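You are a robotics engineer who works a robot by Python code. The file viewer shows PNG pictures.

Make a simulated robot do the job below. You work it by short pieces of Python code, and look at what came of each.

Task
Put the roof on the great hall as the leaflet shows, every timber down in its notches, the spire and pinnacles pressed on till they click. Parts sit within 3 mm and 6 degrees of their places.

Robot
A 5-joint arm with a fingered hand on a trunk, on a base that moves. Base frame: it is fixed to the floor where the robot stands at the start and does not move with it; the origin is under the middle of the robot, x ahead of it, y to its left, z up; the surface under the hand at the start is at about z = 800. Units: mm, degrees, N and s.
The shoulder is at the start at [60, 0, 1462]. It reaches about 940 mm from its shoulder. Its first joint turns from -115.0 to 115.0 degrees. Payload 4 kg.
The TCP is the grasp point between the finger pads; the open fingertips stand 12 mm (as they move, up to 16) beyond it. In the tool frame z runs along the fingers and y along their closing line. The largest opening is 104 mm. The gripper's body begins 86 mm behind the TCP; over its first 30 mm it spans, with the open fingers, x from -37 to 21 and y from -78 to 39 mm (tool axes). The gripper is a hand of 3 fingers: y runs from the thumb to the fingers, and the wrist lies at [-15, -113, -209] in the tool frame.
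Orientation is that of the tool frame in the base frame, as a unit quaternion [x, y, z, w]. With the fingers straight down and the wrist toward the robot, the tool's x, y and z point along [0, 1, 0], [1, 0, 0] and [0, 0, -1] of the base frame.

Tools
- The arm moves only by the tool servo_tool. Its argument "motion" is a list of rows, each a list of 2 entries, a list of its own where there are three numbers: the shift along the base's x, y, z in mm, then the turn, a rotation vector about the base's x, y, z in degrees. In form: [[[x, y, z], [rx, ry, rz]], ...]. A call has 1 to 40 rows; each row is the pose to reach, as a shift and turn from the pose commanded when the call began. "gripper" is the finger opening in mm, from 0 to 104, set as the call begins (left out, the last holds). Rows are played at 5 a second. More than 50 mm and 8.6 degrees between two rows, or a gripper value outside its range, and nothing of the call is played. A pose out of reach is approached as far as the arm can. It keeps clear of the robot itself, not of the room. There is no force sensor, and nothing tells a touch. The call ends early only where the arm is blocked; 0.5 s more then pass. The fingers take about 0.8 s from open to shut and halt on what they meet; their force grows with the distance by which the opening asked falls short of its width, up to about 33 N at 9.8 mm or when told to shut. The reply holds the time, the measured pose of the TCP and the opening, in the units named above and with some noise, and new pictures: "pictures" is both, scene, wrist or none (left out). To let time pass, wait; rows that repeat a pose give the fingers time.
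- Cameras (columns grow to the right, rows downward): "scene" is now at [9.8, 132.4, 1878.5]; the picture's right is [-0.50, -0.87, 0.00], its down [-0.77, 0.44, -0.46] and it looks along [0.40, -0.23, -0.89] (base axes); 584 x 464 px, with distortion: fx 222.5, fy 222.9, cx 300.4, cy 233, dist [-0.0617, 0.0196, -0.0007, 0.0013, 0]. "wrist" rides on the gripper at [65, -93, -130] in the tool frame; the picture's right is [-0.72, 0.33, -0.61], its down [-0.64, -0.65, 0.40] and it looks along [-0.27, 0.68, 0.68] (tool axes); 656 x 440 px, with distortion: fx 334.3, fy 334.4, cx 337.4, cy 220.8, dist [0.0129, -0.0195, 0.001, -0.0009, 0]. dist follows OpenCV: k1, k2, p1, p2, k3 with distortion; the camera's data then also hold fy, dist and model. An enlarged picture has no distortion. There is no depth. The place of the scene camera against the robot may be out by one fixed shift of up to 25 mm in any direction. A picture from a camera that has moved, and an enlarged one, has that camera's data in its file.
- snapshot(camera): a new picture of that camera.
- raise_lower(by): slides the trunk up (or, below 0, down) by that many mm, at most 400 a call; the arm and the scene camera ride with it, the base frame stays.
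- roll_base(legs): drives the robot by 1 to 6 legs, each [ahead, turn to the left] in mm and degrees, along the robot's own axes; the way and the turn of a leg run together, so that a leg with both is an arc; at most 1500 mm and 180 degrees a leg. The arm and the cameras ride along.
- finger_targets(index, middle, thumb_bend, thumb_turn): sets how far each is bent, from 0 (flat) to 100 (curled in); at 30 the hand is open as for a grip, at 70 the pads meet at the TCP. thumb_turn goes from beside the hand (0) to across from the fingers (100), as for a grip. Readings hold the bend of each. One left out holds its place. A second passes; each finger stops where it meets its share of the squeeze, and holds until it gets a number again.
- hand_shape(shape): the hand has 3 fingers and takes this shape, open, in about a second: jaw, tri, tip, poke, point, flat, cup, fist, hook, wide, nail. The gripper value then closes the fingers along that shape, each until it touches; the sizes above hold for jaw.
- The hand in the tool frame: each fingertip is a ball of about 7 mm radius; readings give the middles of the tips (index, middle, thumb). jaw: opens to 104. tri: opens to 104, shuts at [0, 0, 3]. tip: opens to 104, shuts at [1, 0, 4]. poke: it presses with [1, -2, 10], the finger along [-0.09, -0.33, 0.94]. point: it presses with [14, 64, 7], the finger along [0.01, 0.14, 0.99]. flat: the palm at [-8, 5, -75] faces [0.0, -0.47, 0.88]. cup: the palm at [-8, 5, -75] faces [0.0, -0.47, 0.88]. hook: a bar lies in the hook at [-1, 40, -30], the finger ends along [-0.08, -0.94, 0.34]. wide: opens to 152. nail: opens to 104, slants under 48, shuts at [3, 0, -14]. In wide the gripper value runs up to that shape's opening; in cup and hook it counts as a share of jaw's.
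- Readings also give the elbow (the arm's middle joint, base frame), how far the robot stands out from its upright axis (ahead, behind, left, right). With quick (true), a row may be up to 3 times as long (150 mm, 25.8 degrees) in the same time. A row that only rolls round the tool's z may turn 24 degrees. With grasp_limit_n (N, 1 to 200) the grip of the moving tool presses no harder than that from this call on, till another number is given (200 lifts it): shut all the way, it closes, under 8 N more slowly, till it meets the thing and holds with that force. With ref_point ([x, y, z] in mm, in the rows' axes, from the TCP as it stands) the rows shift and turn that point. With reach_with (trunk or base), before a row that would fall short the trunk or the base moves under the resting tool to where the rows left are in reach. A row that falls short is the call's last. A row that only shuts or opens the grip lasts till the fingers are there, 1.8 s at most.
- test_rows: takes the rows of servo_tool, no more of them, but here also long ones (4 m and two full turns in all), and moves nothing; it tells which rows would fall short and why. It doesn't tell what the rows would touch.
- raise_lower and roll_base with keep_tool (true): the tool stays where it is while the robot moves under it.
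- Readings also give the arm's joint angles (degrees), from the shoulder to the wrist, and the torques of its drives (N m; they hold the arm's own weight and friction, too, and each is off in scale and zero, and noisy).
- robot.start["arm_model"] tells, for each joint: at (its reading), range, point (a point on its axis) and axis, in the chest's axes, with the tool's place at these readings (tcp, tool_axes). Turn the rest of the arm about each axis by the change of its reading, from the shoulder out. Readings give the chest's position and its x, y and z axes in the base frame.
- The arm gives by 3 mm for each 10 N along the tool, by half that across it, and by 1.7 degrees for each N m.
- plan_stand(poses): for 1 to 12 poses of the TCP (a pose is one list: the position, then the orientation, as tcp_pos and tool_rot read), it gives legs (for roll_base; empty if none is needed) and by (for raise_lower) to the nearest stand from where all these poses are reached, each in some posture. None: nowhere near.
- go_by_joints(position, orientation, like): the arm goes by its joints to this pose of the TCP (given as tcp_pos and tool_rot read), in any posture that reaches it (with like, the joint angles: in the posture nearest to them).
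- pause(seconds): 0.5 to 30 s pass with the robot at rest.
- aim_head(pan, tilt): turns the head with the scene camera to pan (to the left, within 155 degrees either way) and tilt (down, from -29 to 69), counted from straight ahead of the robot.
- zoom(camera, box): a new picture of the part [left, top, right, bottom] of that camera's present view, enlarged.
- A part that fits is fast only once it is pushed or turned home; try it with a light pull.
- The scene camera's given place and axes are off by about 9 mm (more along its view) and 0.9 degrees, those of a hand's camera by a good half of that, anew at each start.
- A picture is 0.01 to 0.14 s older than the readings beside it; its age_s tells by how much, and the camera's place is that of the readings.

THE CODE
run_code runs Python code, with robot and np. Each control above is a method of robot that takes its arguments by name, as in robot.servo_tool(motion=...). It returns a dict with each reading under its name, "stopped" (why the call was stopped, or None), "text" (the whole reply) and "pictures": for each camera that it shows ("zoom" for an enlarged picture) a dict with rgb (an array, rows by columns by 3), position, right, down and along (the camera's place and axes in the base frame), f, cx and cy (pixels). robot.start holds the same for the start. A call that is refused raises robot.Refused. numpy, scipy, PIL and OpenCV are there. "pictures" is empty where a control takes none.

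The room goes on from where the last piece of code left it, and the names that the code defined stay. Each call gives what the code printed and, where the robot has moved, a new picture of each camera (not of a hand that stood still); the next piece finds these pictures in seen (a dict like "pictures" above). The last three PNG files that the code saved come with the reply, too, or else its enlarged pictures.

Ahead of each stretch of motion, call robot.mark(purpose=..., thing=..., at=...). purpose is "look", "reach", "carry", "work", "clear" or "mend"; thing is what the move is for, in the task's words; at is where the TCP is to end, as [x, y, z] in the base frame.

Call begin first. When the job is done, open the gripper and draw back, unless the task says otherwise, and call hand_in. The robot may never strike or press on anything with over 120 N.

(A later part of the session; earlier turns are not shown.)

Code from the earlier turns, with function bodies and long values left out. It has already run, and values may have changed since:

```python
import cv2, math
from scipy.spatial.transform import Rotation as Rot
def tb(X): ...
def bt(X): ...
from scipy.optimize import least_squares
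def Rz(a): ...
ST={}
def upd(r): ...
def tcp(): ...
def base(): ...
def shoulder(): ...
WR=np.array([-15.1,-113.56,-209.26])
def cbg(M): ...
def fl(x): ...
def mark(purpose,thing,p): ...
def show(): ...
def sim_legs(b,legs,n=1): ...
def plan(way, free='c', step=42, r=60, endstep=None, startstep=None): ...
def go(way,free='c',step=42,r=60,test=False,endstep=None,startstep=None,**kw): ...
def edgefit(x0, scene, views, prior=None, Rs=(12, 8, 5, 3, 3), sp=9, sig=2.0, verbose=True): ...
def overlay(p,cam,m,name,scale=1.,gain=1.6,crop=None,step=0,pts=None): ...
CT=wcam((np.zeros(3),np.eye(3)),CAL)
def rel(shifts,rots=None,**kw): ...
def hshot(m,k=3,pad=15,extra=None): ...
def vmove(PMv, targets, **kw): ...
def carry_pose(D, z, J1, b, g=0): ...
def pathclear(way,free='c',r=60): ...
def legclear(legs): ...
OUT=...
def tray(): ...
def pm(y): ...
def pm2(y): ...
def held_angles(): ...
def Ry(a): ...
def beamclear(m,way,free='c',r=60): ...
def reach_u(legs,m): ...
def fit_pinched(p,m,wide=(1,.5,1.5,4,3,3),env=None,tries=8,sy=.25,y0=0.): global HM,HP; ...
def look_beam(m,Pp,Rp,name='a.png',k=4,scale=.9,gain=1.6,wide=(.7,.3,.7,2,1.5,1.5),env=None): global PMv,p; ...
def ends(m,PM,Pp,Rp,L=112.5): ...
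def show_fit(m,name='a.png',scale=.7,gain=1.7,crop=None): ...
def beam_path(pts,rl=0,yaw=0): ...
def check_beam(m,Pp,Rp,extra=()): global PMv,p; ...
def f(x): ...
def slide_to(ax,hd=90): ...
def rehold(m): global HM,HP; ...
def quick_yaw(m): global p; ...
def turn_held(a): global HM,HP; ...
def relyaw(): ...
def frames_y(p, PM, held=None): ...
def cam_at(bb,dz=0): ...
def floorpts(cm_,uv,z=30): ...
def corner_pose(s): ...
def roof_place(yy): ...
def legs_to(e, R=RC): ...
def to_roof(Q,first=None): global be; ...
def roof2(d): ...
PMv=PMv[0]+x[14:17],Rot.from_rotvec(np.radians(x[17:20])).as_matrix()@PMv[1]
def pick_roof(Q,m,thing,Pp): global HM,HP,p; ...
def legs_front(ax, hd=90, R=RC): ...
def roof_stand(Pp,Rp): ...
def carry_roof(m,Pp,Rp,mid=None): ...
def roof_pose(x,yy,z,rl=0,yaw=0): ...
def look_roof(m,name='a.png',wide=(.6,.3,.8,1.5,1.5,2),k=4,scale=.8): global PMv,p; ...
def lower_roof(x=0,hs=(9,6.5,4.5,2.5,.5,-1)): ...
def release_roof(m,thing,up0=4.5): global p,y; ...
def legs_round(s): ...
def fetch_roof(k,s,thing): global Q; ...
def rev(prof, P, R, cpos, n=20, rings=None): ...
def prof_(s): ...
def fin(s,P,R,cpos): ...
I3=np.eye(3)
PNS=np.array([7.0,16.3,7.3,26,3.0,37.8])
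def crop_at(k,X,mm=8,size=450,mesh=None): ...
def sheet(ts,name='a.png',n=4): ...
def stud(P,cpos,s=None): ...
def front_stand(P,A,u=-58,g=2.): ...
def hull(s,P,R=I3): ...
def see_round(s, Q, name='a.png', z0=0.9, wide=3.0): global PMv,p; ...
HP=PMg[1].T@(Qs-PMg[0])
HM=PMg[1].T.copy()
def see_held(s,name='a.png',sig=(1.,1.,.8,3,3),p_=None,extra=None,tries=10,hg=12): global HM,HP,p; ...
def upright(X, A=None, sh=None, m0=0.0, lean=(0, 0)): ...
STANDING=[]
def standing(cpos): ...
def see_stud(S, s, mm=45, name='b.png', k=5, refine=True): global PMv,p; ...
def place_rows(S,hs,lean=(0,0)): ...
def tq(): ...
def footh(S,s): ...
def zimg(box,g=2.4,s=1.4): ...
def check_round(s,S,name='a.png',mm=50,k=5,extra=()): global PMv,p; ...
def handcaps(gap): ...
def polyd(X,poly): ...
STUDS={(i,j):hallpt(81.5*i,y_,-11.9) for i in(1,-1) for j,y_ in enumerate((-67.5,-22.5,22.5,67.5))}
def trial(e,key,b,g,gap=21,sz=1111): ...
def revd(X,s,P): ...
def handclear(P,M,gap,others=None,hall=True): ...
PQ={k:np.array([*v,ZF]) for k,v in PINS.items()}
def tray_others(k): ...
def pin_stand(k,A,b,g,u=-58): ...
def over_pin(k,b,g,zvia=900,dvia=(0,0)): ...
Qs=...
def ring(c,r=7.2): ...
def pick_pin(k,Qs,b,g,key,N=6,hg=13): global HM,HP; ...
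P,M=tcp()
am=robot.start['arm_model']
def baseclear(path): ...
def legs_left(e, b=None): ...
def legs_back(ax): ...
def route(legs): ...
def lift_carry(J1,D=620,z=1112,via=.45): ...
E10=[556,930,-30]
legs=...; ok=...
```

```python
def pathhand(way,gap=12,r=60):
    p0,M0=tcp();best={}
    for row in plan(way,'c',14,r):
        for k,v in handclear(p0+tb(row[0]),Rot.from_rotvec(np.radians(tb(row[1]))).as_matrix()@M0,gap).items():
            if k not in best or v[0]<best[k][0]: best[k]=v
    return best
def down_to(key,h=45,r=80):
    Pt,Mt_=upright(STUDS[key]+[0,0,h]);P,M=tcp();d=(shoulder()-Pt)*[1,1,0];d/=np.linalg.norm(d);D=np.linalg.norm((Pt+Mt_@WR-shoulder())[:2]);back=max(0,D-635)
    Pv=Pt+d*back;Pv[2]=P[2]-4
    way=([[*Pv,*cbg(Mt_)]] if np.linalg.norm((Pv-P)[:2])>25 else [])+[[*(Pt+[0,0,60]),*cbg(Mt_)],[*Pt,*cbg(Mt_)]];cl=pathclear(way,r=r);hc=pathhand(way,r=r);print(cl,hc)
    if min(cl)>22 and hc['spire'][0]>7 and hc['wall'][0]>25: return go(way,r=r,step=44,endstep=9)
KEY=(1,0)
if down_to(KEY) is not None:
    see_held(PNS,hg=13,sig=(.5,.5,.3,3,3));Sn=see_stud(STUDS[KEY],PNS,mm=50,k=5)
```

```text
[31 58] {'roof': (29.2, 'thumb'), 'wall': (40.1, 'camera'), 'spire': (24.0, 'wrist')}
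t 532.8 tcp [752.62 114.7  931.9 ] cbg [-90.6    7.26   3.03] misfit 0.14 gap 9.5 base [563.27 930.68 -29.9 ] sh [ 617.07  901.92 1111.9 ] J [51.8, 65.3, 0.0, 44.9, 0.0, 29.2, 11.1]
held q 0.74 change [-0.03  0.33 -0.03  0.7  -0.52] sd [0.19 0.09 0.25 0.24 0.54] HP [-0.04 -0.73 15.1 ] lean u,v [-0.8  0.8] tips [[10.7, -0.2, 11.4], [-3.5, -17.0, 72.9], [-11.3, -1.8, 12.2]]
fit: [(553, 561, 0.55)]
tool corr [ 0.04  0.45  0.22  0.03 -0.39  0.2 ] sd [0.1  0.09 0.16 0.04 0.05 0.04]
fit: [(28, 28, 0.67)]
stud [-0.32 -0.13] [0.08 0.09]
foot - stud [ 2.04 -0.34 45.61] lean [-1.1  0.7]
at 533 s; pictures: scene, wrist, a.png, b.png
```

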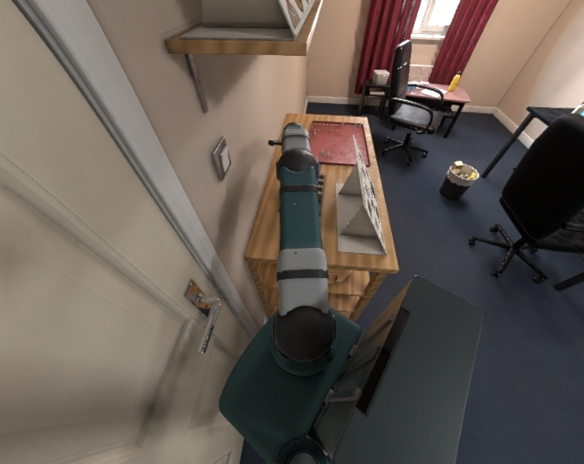

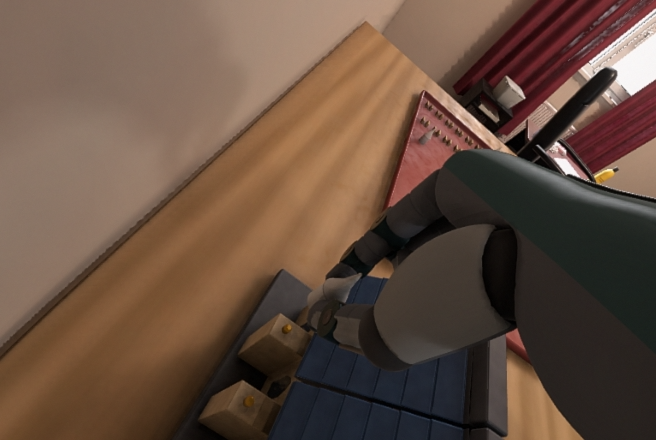

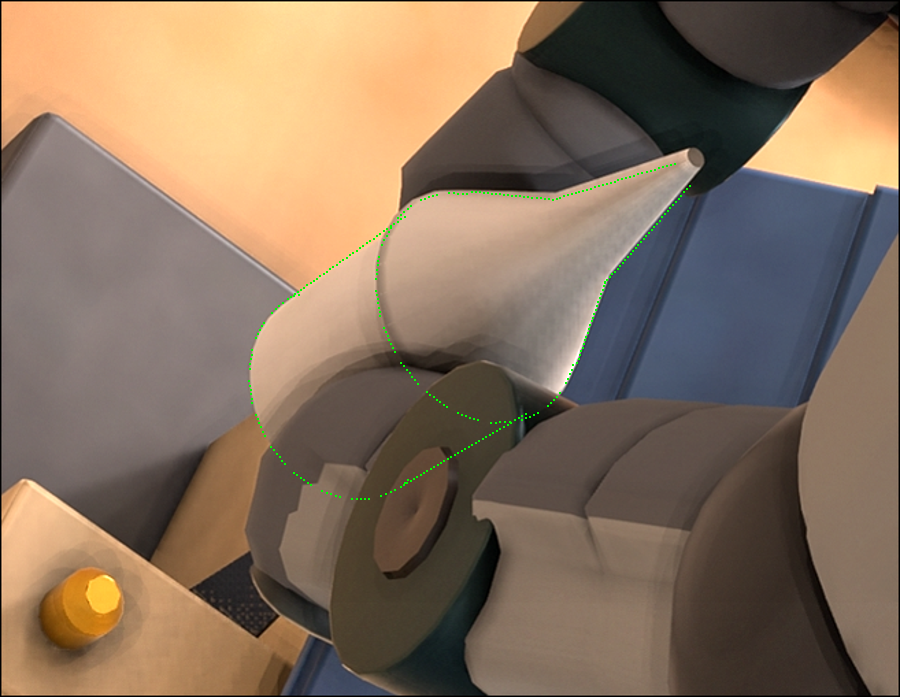

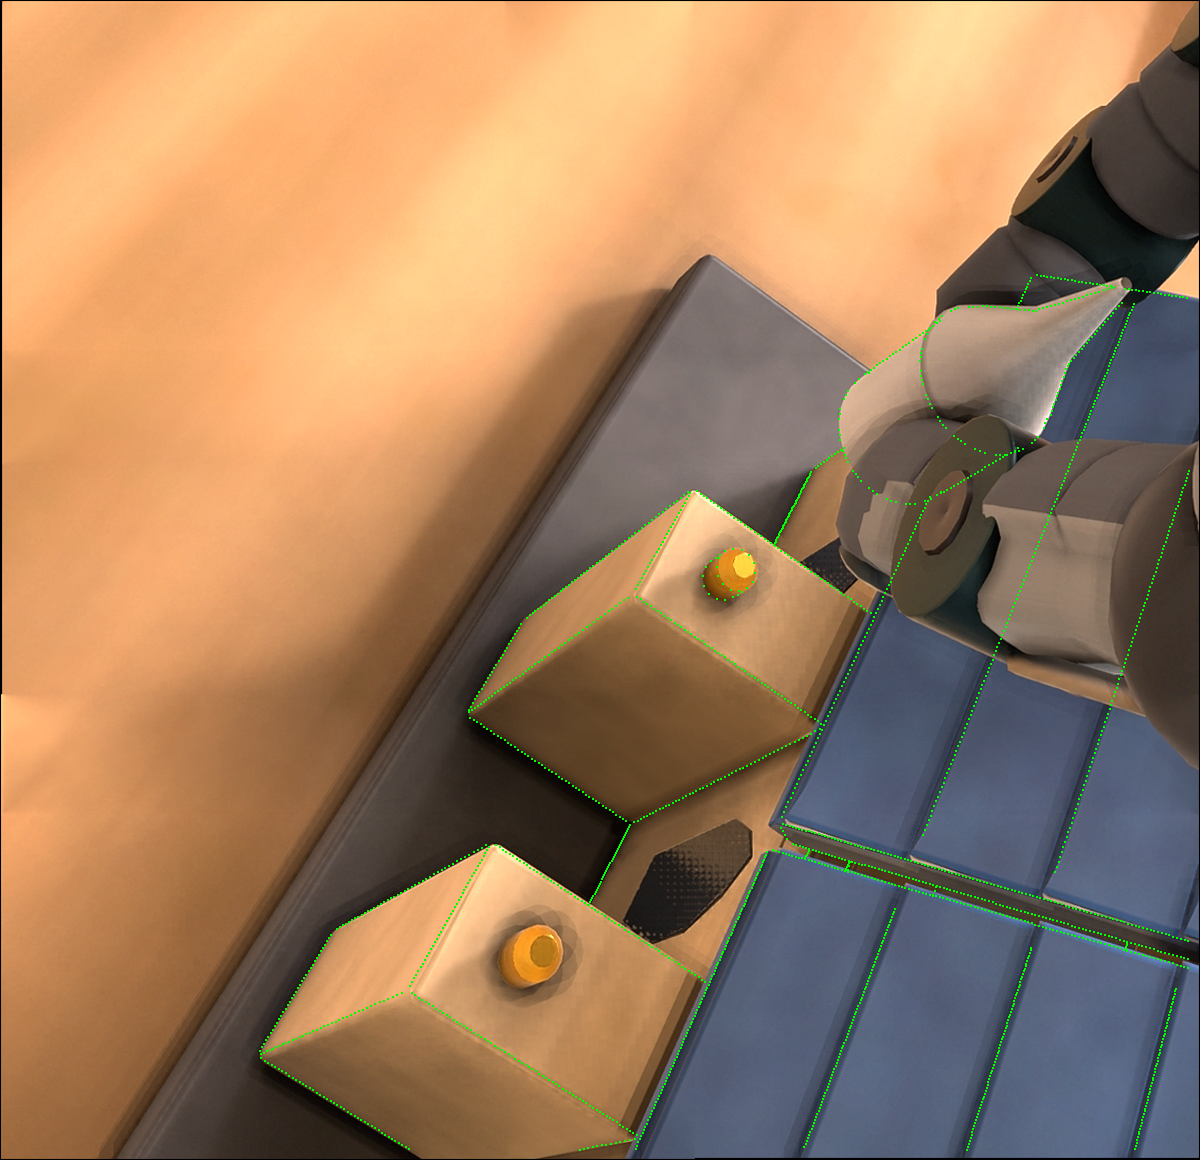

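```python
T_=place_rows(Sn,(36,24,16,14));print(handclear(*T_[-1],12));r=vmove(PMv,T_);print(ST['joint torques'])
see_held(PNS,hg=13,sig=(.5,.5,.3,3,3));Sn2=see_stud(Sn,PNS,mm=50,k=5,refine=False)
```

```text
{'spire': (13.6, 'wrist'), 'roof': (6.8, 'thumb'), 'wall': (41.6, 'camera')}
t 533.9 tcp [749.49 115.49 899.9 ] cbg [-89.59   6.1    2.43] misfit -0.05 gap 9.5 base [563.27 930.68 -29.9 ] sh [ 617.07  901.92 1111.9 ] J [51.9, 68.2, 0.0, 44.3, 0.0, 27.6, 9.6]
[1.12, -19.86, -0.16, -7.69, -0.02, -0.53, -0.2]
held q 0.82 change [ 0.   -0.01 -0.02  0.08 -0.09] sd [0.18 0.09 0.26 0.24 0.55] HP [-0.04 -0.7  15.11] lean u,v [0.3 0.3] tips [[10.7, -0.2, 11.4], [-3.5, -16.9, 73.0], [-11.3, -1.8, 12.3]]
fit: [(567, 580, 0.53)]
tool corr [-0.15  0.07 -0.08  0.05 -0.48  0.32] sd [0.07 0.07 0.13 0.04 0.04 0.04]
foot - stud [-1.12 -0.05 13.54] lean [-0.2  0.3]
at 534 s; pictures: scene, wrist, a.png, b.png
```

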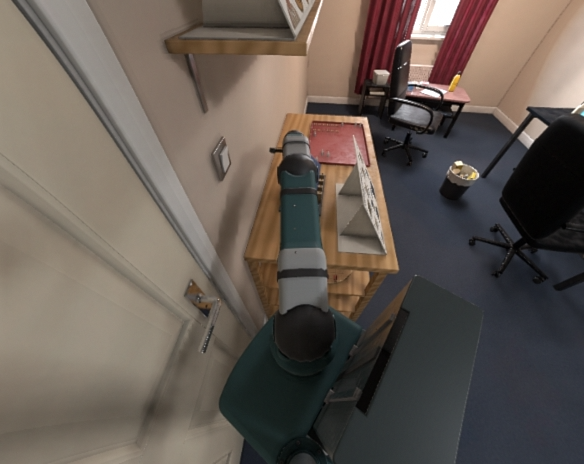

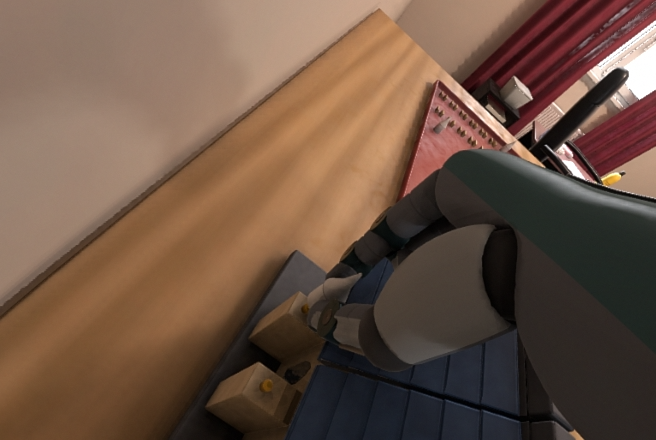

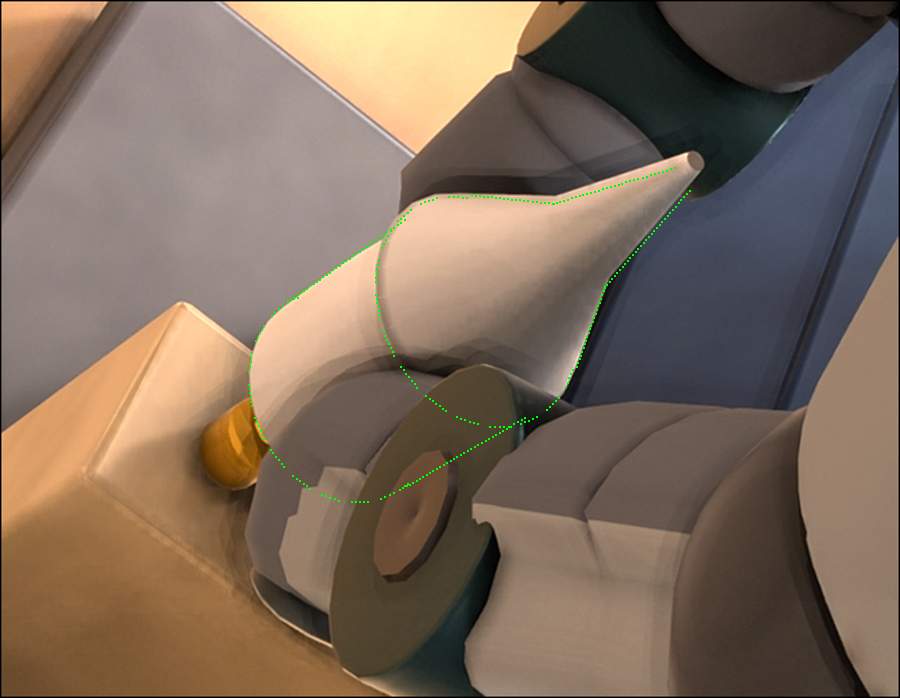

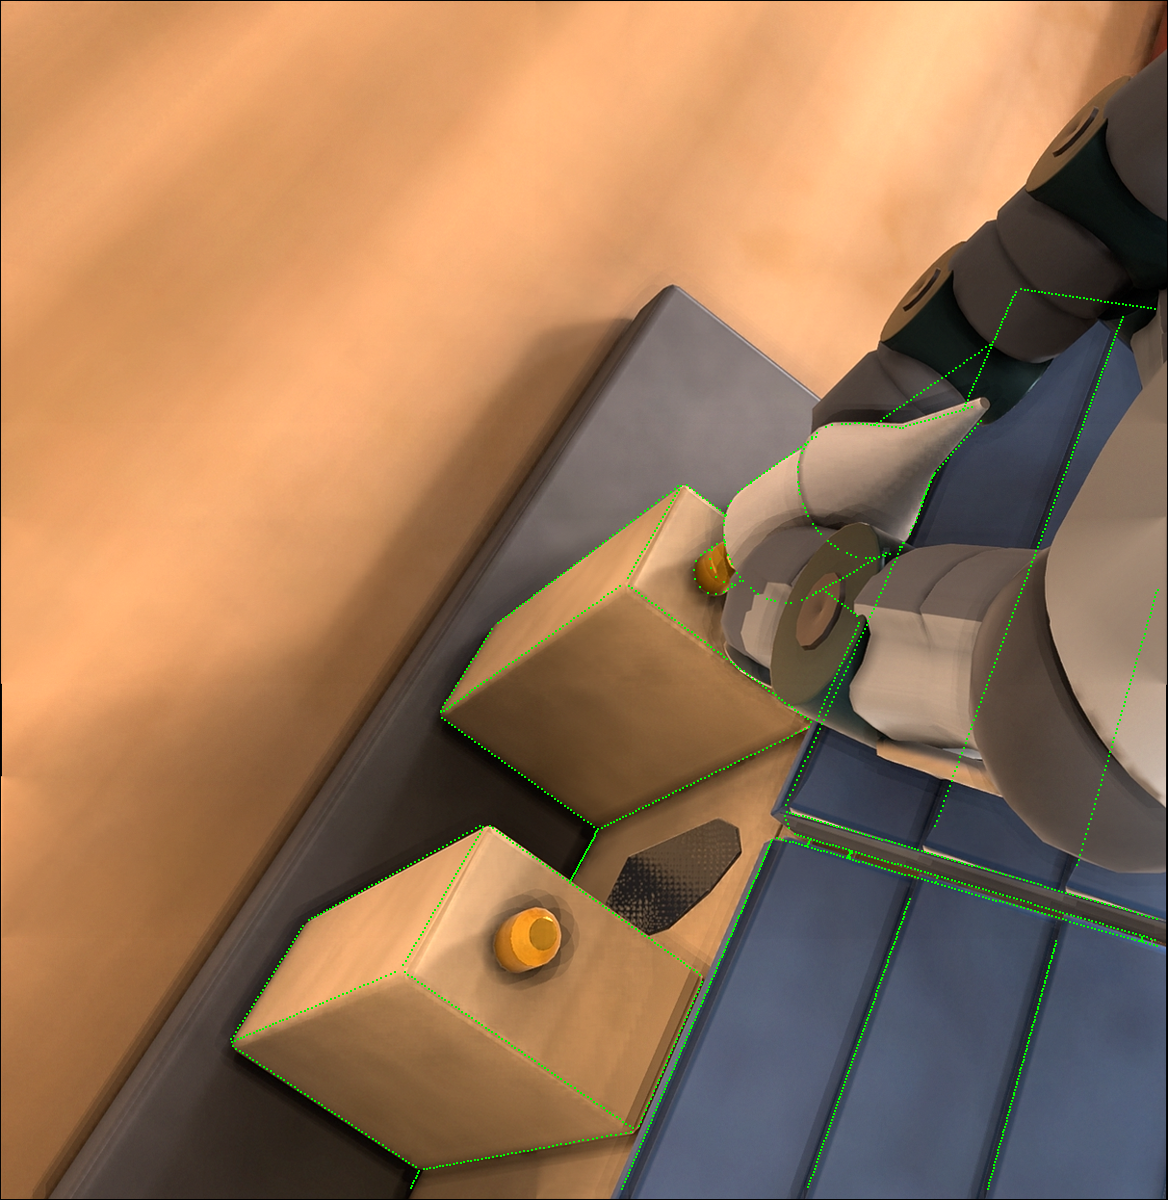

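```python
def thumb_mask(p):
    m=np.zeros(p['rgb'].shape[:2],np.uint8)
    poly=np.array([[305.5,327],[306.5,314],[311,305.5],[321,300.5],[331,300],[342,304],[358,304],[372,299],[378,278],[400,252],[660,200],[660,445],[305,445]],float)
    cv2.fillPoly(m,[np.round((poly-[337.4,220.8])/334.3*p['f']+[p['cx'],p['cy']]).astype(np.int32)],1);return m>0
ph=hshot((hull(PNS,np.zeros(3)),),6,pad=18);ph['mask']=thumb_mask(ph)
c=np.array([0,0,12.])
def pose(x): R=HM@Rot.from_rotvec(np.radians([x[3],x[4],0])).as_matrix();return HP+HM@(c+x[:3])-R@c,R
def pin6(s,P,R,cp): r1,h1,r2,h2,r3,h3,r4=s;return rev([(0,r1),(h1,r1),(h1,r2),(h1+.4,r2),(h2,r3),(h3,r4)],P,R,cp,rings=(0,2))
s0=np.r_[PNS,.65];sc=lambda x:pin6(s0+x[5:],*pose(x),CT[0])
x,sd=edgefit(np.zeros(12),sc,[(ph,lambda x:CT)],prior=lambda x:x/np.r_[.7,.7,.5,3,3,.05,.3,.15,.5,.3,.5,.2],Rs=(14,8,5,3,3),sp=4);print(x,sd,s0+x[5:],pose(x)[0])
q=dict(ph);q['rgb']=np.where(ph['mask'][...,None],ph['rgb']*.6,ph['rgb']).astype(np.uint8);P_,R_=pose(x)
overlay(q,CT,sc(x),'a.png',2,gain=1.8,pts=[P_+R_@[0,0,s0[5]+x[10]]])
```

```text
fit: [(162, 163, 0.21)]
[ 0.14  0.06  0.04 -0.25  1.41 -0.01 -0.11  0.09  0.06  0.05  0.08  0.06] [0.29 0.14 0.42 0.31 0.66 0.04 0.21 0.05 0.31 0.09 0.46 0.11] [ 6.99 16.19  7.39 26.06  3.05 37.88  0.71] [-0.02 -0.86 15.07]
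at 534 s; pictures: a.png
```

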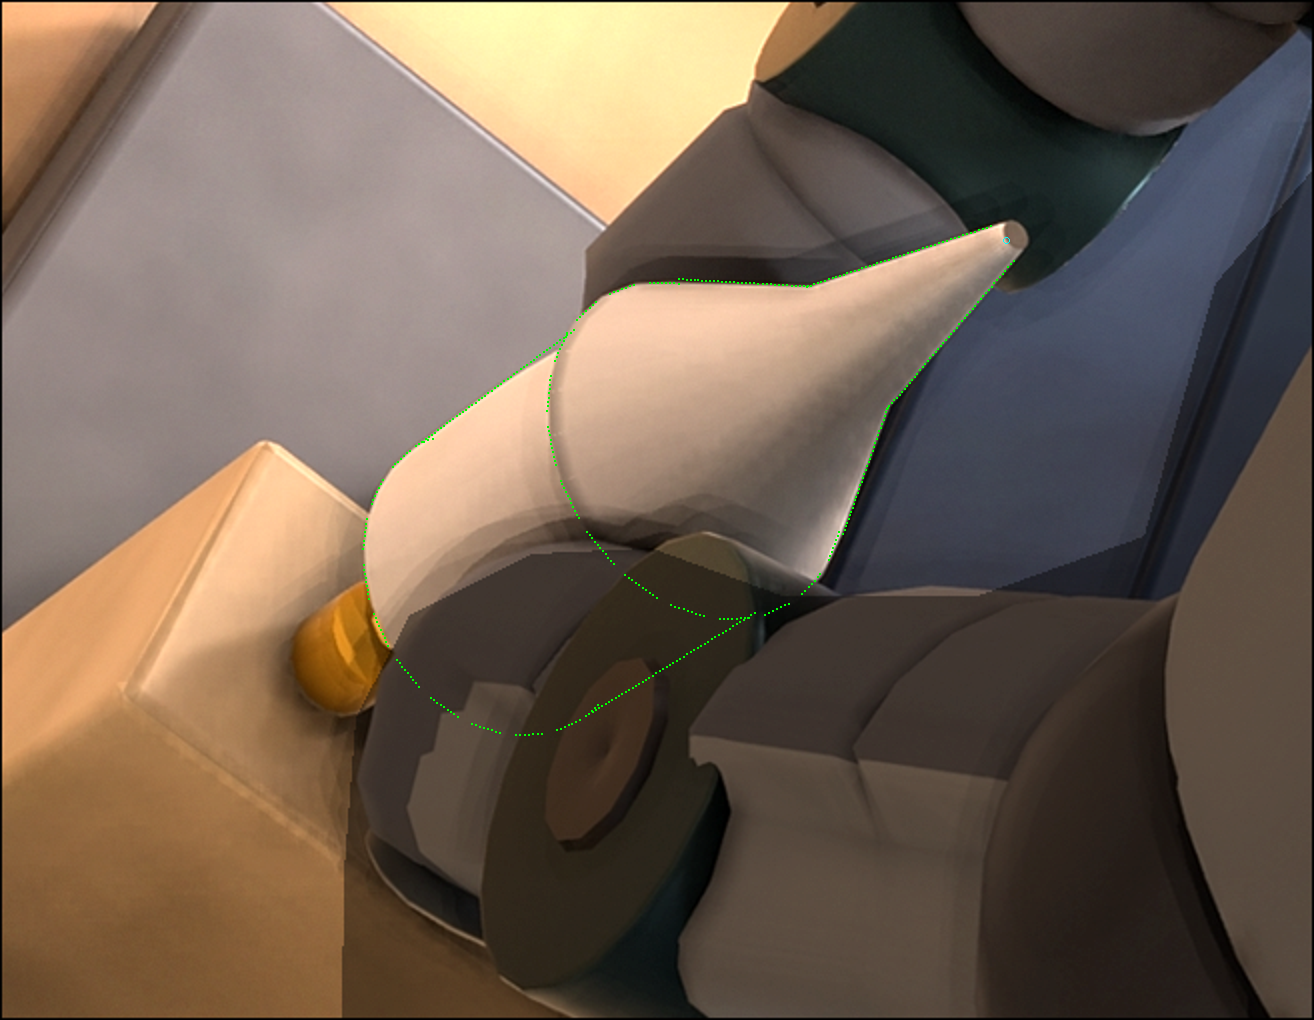

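```python
PNS[:]=[7,16.2,7.4,26.1,3.05,38.3];HP,HM=P_,R_
def see_pin(name='a.png',sig=(.5,.5,.3,3,3),tries=6):
    ph=hshot((hull(PNS,np.zeros(3)),),6,pad=18);ph['mask']=thumb_mask(ph);see_held(PNS,name,sig,p_=ph,hg=12,tries=tries)
import io,contextlib
def state(S,t0=None,lab=''):
    with contextlib.redirect_stdout(io.StringIO()): see_pin();see_stud(S,PNS,mm=50,refine=False)
    f=PMv[0]+PMv[1]@HP-S;F=(tq()-t0)/[.76,.44,.113] if t0 is not None else 0
    print(lab,'foot',f.round(2),'lean',np.degrees((PMv[1]@HM[:,2])[:2]).round(1),'HP',HP.round(2),'force',np.round(F,1),'gap',ST['finger_gap']);return f
t0=tq();mark('work','pinnacle',tcp()[0]-[0,0,18])
r=vmove(PMv,place_rows(Sn,(10.5,7.5,5.5,4,2.5,1)));f=state(Sn,t0)
```

```text
t 535.5 tcp [751.68 117.35 888.1 ] cbg [-89.41   6.11   3.37] misfit -0.23 gap 9.5 base [563.27 930.68 -29.9 ] sh [ 616.98  901.9  1111.9 ] J [51.9, 68.5, 0.0, 46.1, 0.0, 24.6, 9.4]
 foot [0.15 0.49 0.92] lean [0.6 0.3] HP [-0.2  -0.63 15.1 ] force [1.4 1.7 0.4] gap 9.5
at 536 s; pictures: scene, wrist, a.png, b.png
```

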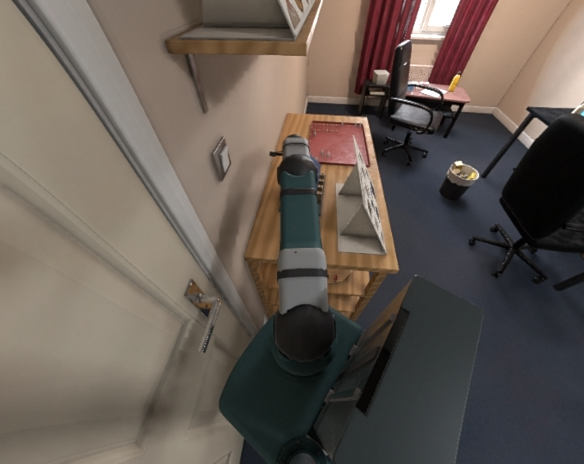

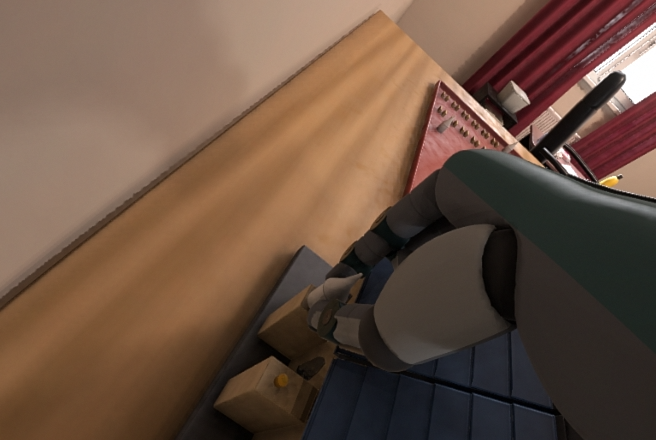

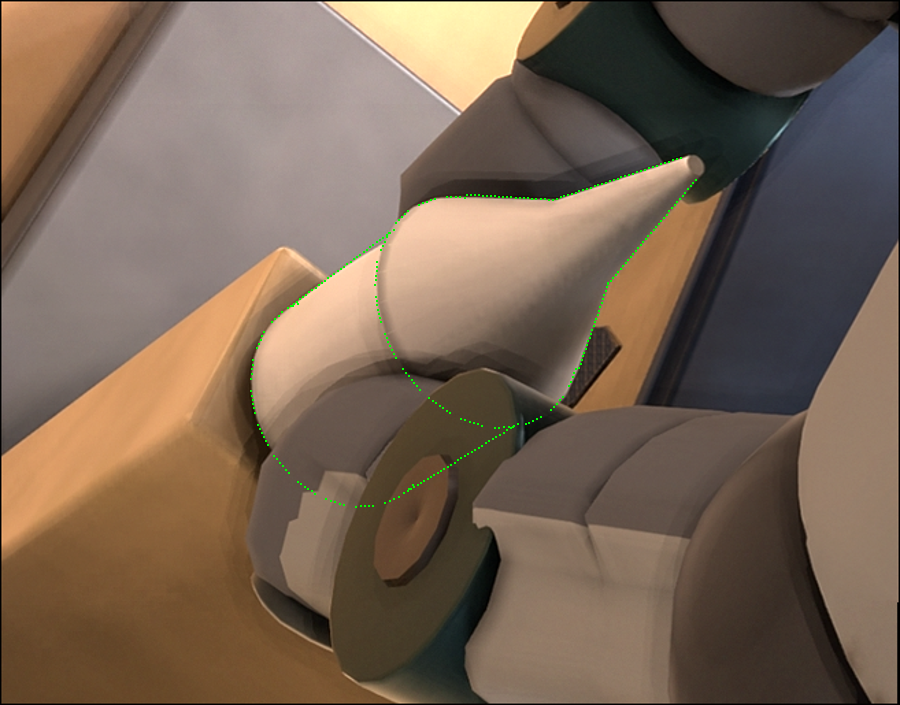

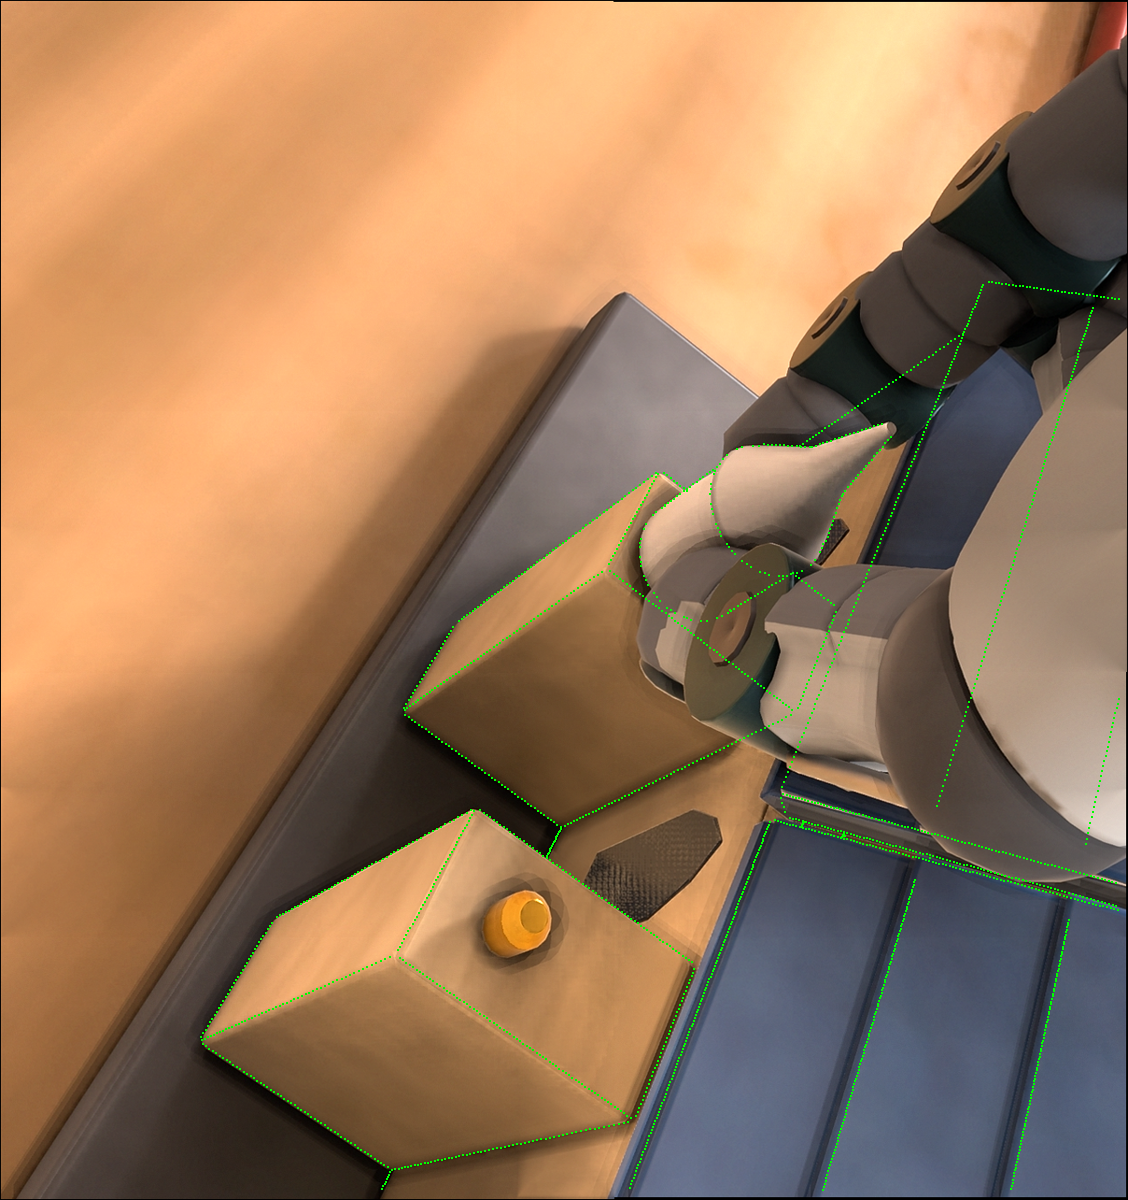

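```python
r=rel([[0,0,-2],[0,0,-4.3],[0,0,-6.5]]);f1=state(Sn,t0,'pressed')
r=rel([[0,0,4],[0,0,7],[0,0,9]]);f2=state(Sn,t0,'pulled')
```

```text
t 536.6 tcp [750.96 116.21 886.7 ] cbg [-89.43   6.25   3.58] misfit 0.05 gap 9.5 base [563.27 930.68 -29.9 ] sh [ 617.31  903.34 1111.43] J [51.9, 68.9, 0.0, 45.9, 0.0, 24.3, 9.4]
pressed foot [-0.34 -0.43 -0.55] lean [-0.2  0.5] HP [-0.34  0.   14.77] force [6.  6.5 5.9] gap 9.5
t 537.5 tcp [751.12 115.63 886.2 ] cbg [-89.41   6.21   3.24] misfit 0.05 gap 9.3 base [563.27 930.68 -29.9 ] sh [ 617.39  901.91 1112.18] J [51.9, 68.5, 0.0, 45.9, 0.0, 24.8, 9.4]
pulled foot [0.23 0.21 0.13] lean [0.7 1.1] HP [-0.06 -0.66 15.2 ] force [-3.  -3.3 -2. ] gap 9.3
at 537 s; pictures: scene, wrist, a.png, b.png
```

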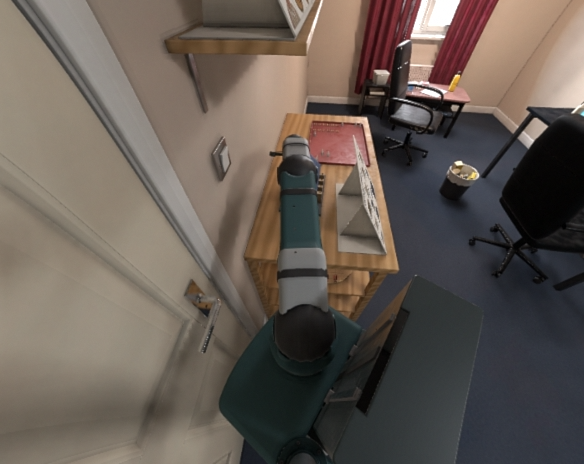

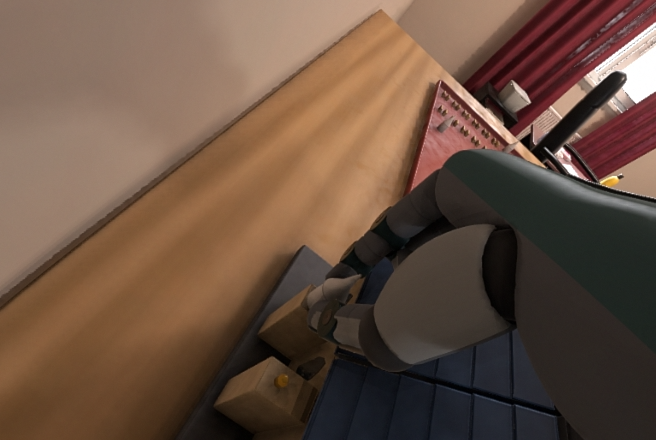

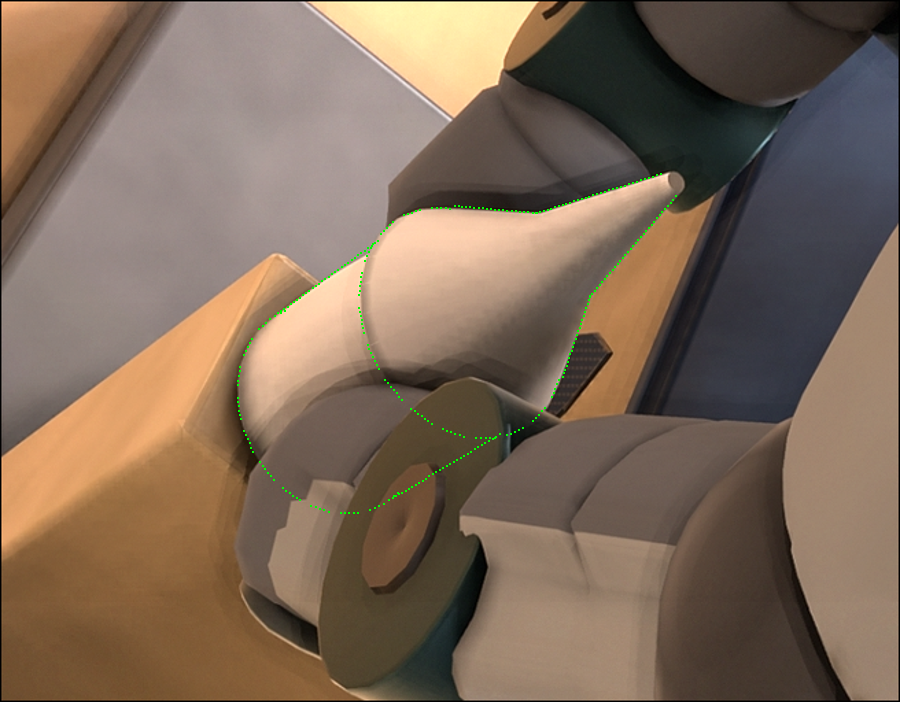

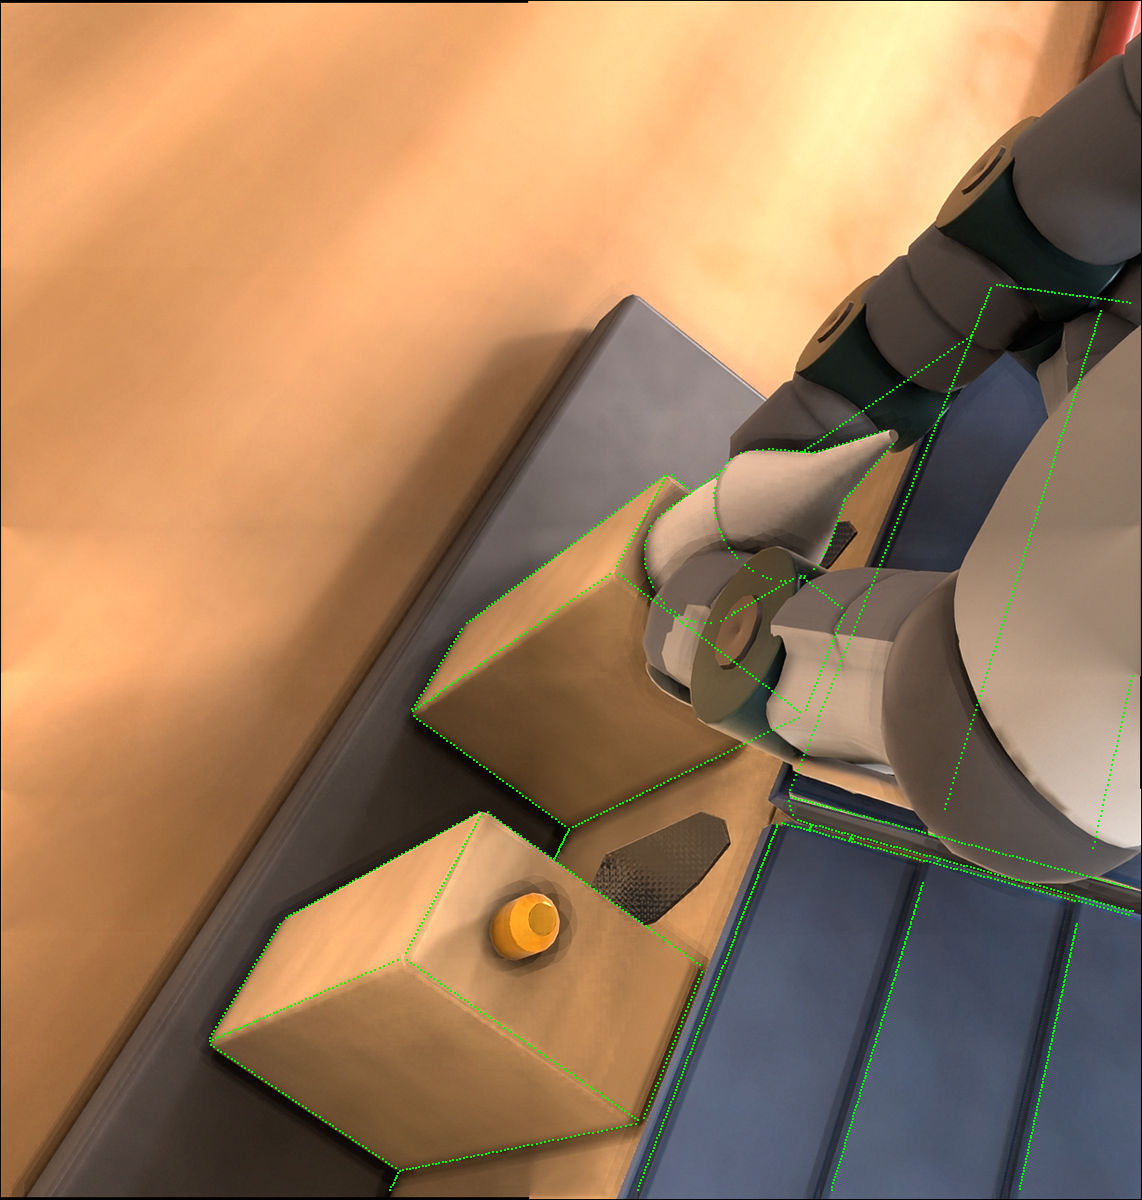

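```python
def release_pin(S,down=2.6):
    mark('clear','pinnacle',tcp()[0]+[0,0,48])
    r=rel([[0,0,-down]])
    r=rel([[0,0,0],[0,0,.4],[0,0,4],[0,0,16],[0,0,34],[0,0,48]],gripper=19)
    x=check_round(PNS,S);STANDING.append((PNS,S.copy(),I3));return x
x=release_pin(Sn)
```

```text
t 538.1 tcp [751.12 115.63 885.7 ] cbg [-89.42   6.12   3.48] misfit -0.13 gap 9.2 base [563.27 930.68 -29.9 ] sh [ 617.38  902.32 1112.39] J [51.9, 68.6, 0.0, 46.0, 0.0, 24.6, 9.4]
t 540.5 tcp [751.4  117.99 935.9 ] cbg [-89.31   6.23   3.47] misfit 0.12 gap 18.5 base [563.27 930.68 -29.9 ] sh [ 617.35  902.41 1112.4 ] J [51.8, 64.3, 0.0, 46.2, 0.0, 28.6, 9.4]
fit: [(569, 586, 0.61)]
tool corr [-0.45  0.05 -0.36 -0.05 -0.46  0.22] sd [0.1  0.09 0.16 0.04 0.05 0.04]
fit: [(107, 107, 0.19)]
part - seat [0.01 0.06 0.16 0.13 0.69] sd [0.12 0.22 0.47 0.25 0.3 ]
at 541 s; pictures: scene, wrist, a.png
```

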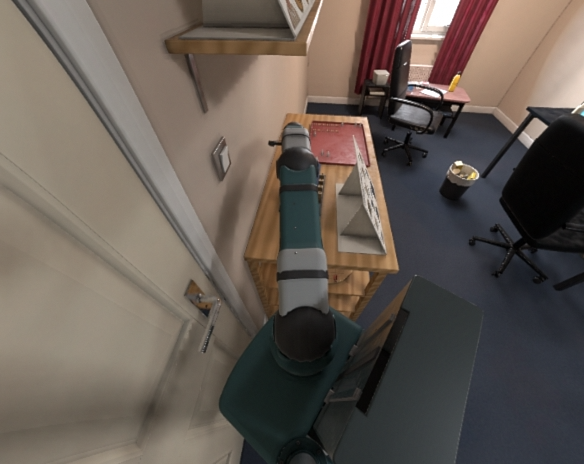

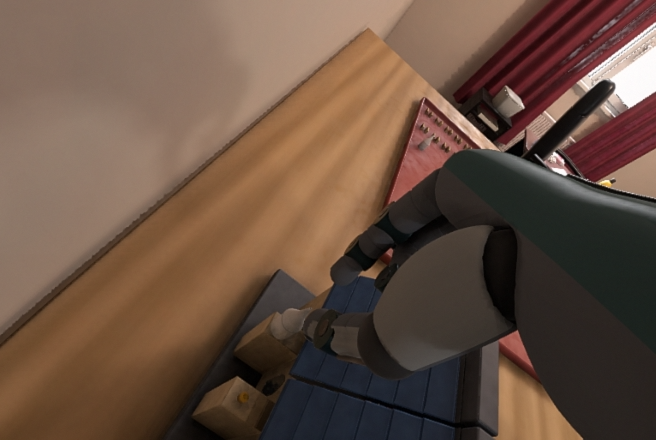

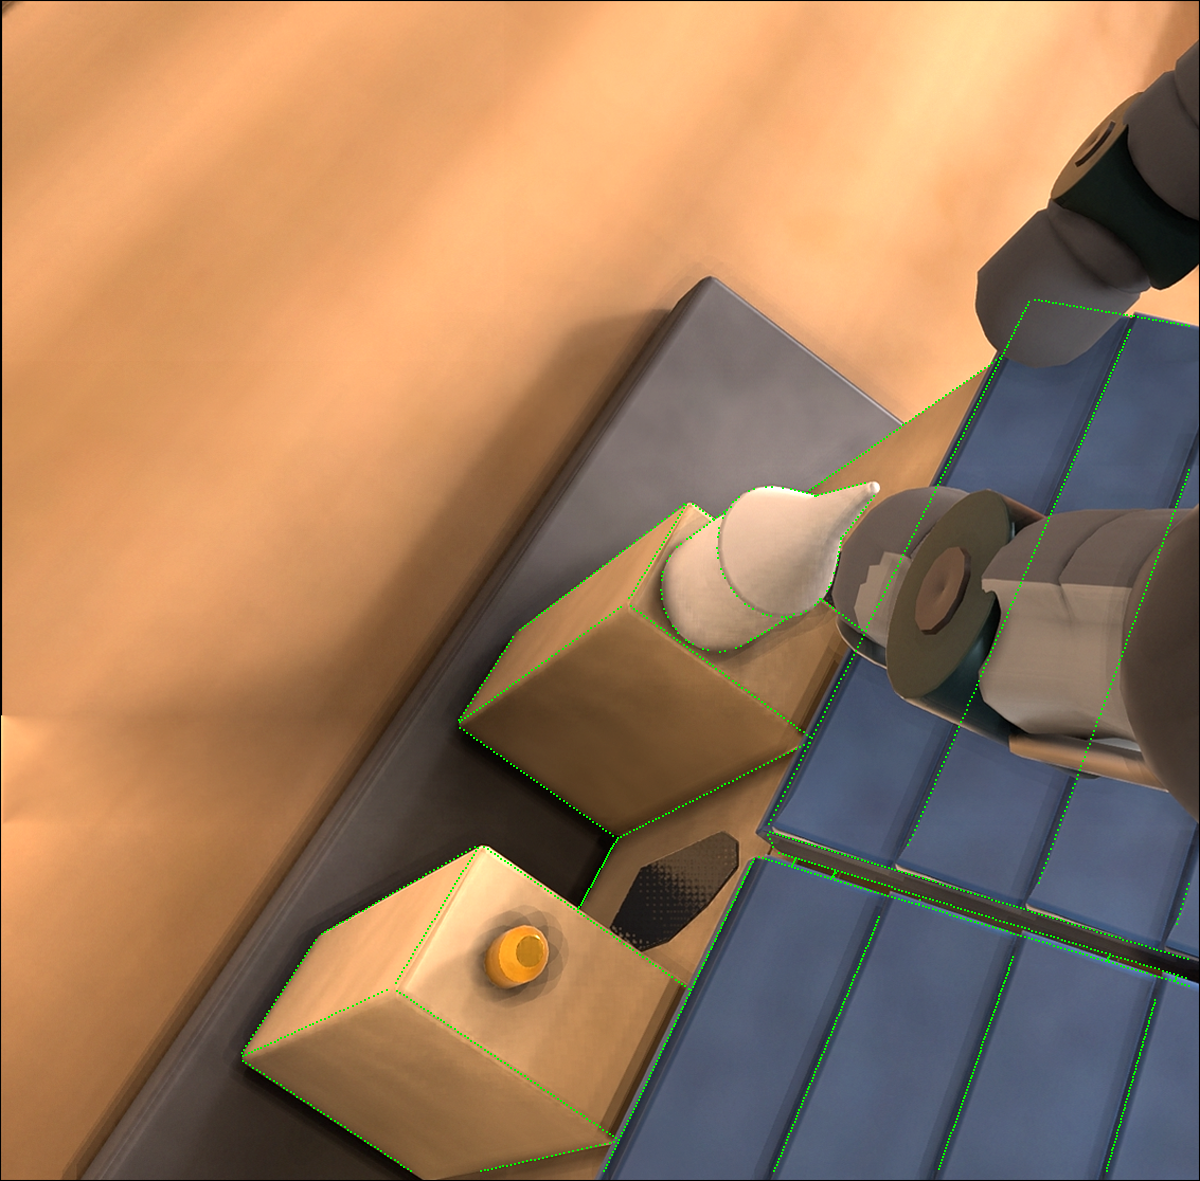

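```python
def up_out(J1,b,g,D=620,z=1112):
    Pc,Mc=carry_pose(D,z,J1,b,g);P,M=tcp();d=(shoulder()-P)*[1,1,0];d/=np.linalg.norm(d);D0=np.linalg.norm((P+M@WR-shoulder())[:2])
    Pv=P+d*max(0,D0-630);Pv[2]=z-4
    way=[[*(P+[0,0,50]),*cbg(M)]]+([[*Pv,*cbg(Mc)]] if np.linalg.norm((Pv-Pc)[:2])>60 else [])+[[*Pc,*cbg(Mc)]];cl=pathclear(way,r=80);hc=pathhand(way,19,r=80);print(cl,hc)
    if min(cl)>22 and hc['spire'][0]>7: return go(way,r=80,step=46)
def back_for(k,A,b,g=2.3,J1=None):
    global Qs,legs
    mark('reach','pinnacle',PQ[k]+[0,0,16.5]);ax,M_=pin_stand(k,A,b,g)
    if up_out(J1 or 90-A,b,g) is None: return
    legs=legs_back(ax)
    if not route(legs): return
    r=upd(robot.roll_base(legs=legs));show()
    if r['stopped']: print(r['stopped']);return
    P=tcp()[0]
    if over_pin(k,b,g,zvia=935,dvia=(P-PQ[k])[:2]*.12) is not None: Qs=see_round(PNS,PQ[k],z0=0);return True
for A in(8,12): pin_stand('g',A,8,2.3)
for b in(7,9): trial([560,927,0],(1,1),b,2.5)
BG=(8.,2.3);ok=back_for('g',10,*BG)
```

```text
g c -2.0 stand [ -58.   -309.59] D 502 {'pin5': (3.1, 'index')}
g c 2.0 stand [ -58.   -354.53] D 511 {'pin5': (4.4, 'index')}
(1, 1) b 7 g 2.5 c -90.3 J1 82 reach 651 [186, 160] {'spire': (20.8, 'wrist'), 'pin1': (7.8, 'index'), 'roof': (2.8, 'thumb'), 'wall': (38.0, 'camera')}
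(1, 1) b 9 g 2.5 c -92.8 J1 82 reach 649 [185, 158] {'spire': (19.6, 'wrist'), 'pin1': (7.9, 'index'), 'roof': (3.4, 'thumb'), 'wall': (38.7, 'camera')}
g c 0.0 stand [ -58.   -331.91] D 506 {'pin5': (3.7, 'index')}
[31 57] {'spire': (31.4, 'wrist'), 'pin1': (28.6, 'index'), 'roof': (38.1, 'thumb'), 'wall': (40.4, 'camera')}
t 543.7 tcp [ 383.91  189.9  1111.5 ] cbg [-119.81    8.08    2.1 ] misfit 0.18 gap 18.5 base [563.27 930.68 -29.9 ] sh [ 617.35  902.41 1112.39] J [79.9, 44.8, 0.0, 53.2, 0.0, 42.1, 12.5]
[[-270.5, 29.6], [-578.4, 90.8], [-964.3, -0.5]] ends [ -58.   -331.91   90.  ] base clear 37 arm [32 85] hand u 761
t 554.1 tcp [ 662.3  -119.04 1111.6 ] cbg [-0.7   7.84  2.16] misfit -0.15 gap 18.5 base [ -70.53 -324.55   89.2 ] sh [ -72.76 -260.88 1110.77] J [79.9, 44.9, 0.0, 53.2, 0.0, 42.2, 12.5]
c -1.1 [150 134]
t 556.1 tcp [ 562.78 -141.86  860.6 ] cbg [-1.13  7.97  2.36] misfit 0.14 gap 19.7 base [ -70.56 -324.46   89.2 ] sh [ -72.83 -261.32 1110.8 ] J [80.3, 46.6, 0.0, 95.7, 0.0, -2.2, 12.5]
q 0.74 part [ 561.8  -139.15  805.34] sd [0.23 0.12 0.46] tips from part [[6.3, 21.4, -50.0], [-3.5, 1.3, -102.5], [6.1, -14.4, -51.6]]
at 556 s; pictures: scene, wrist, a.png
```

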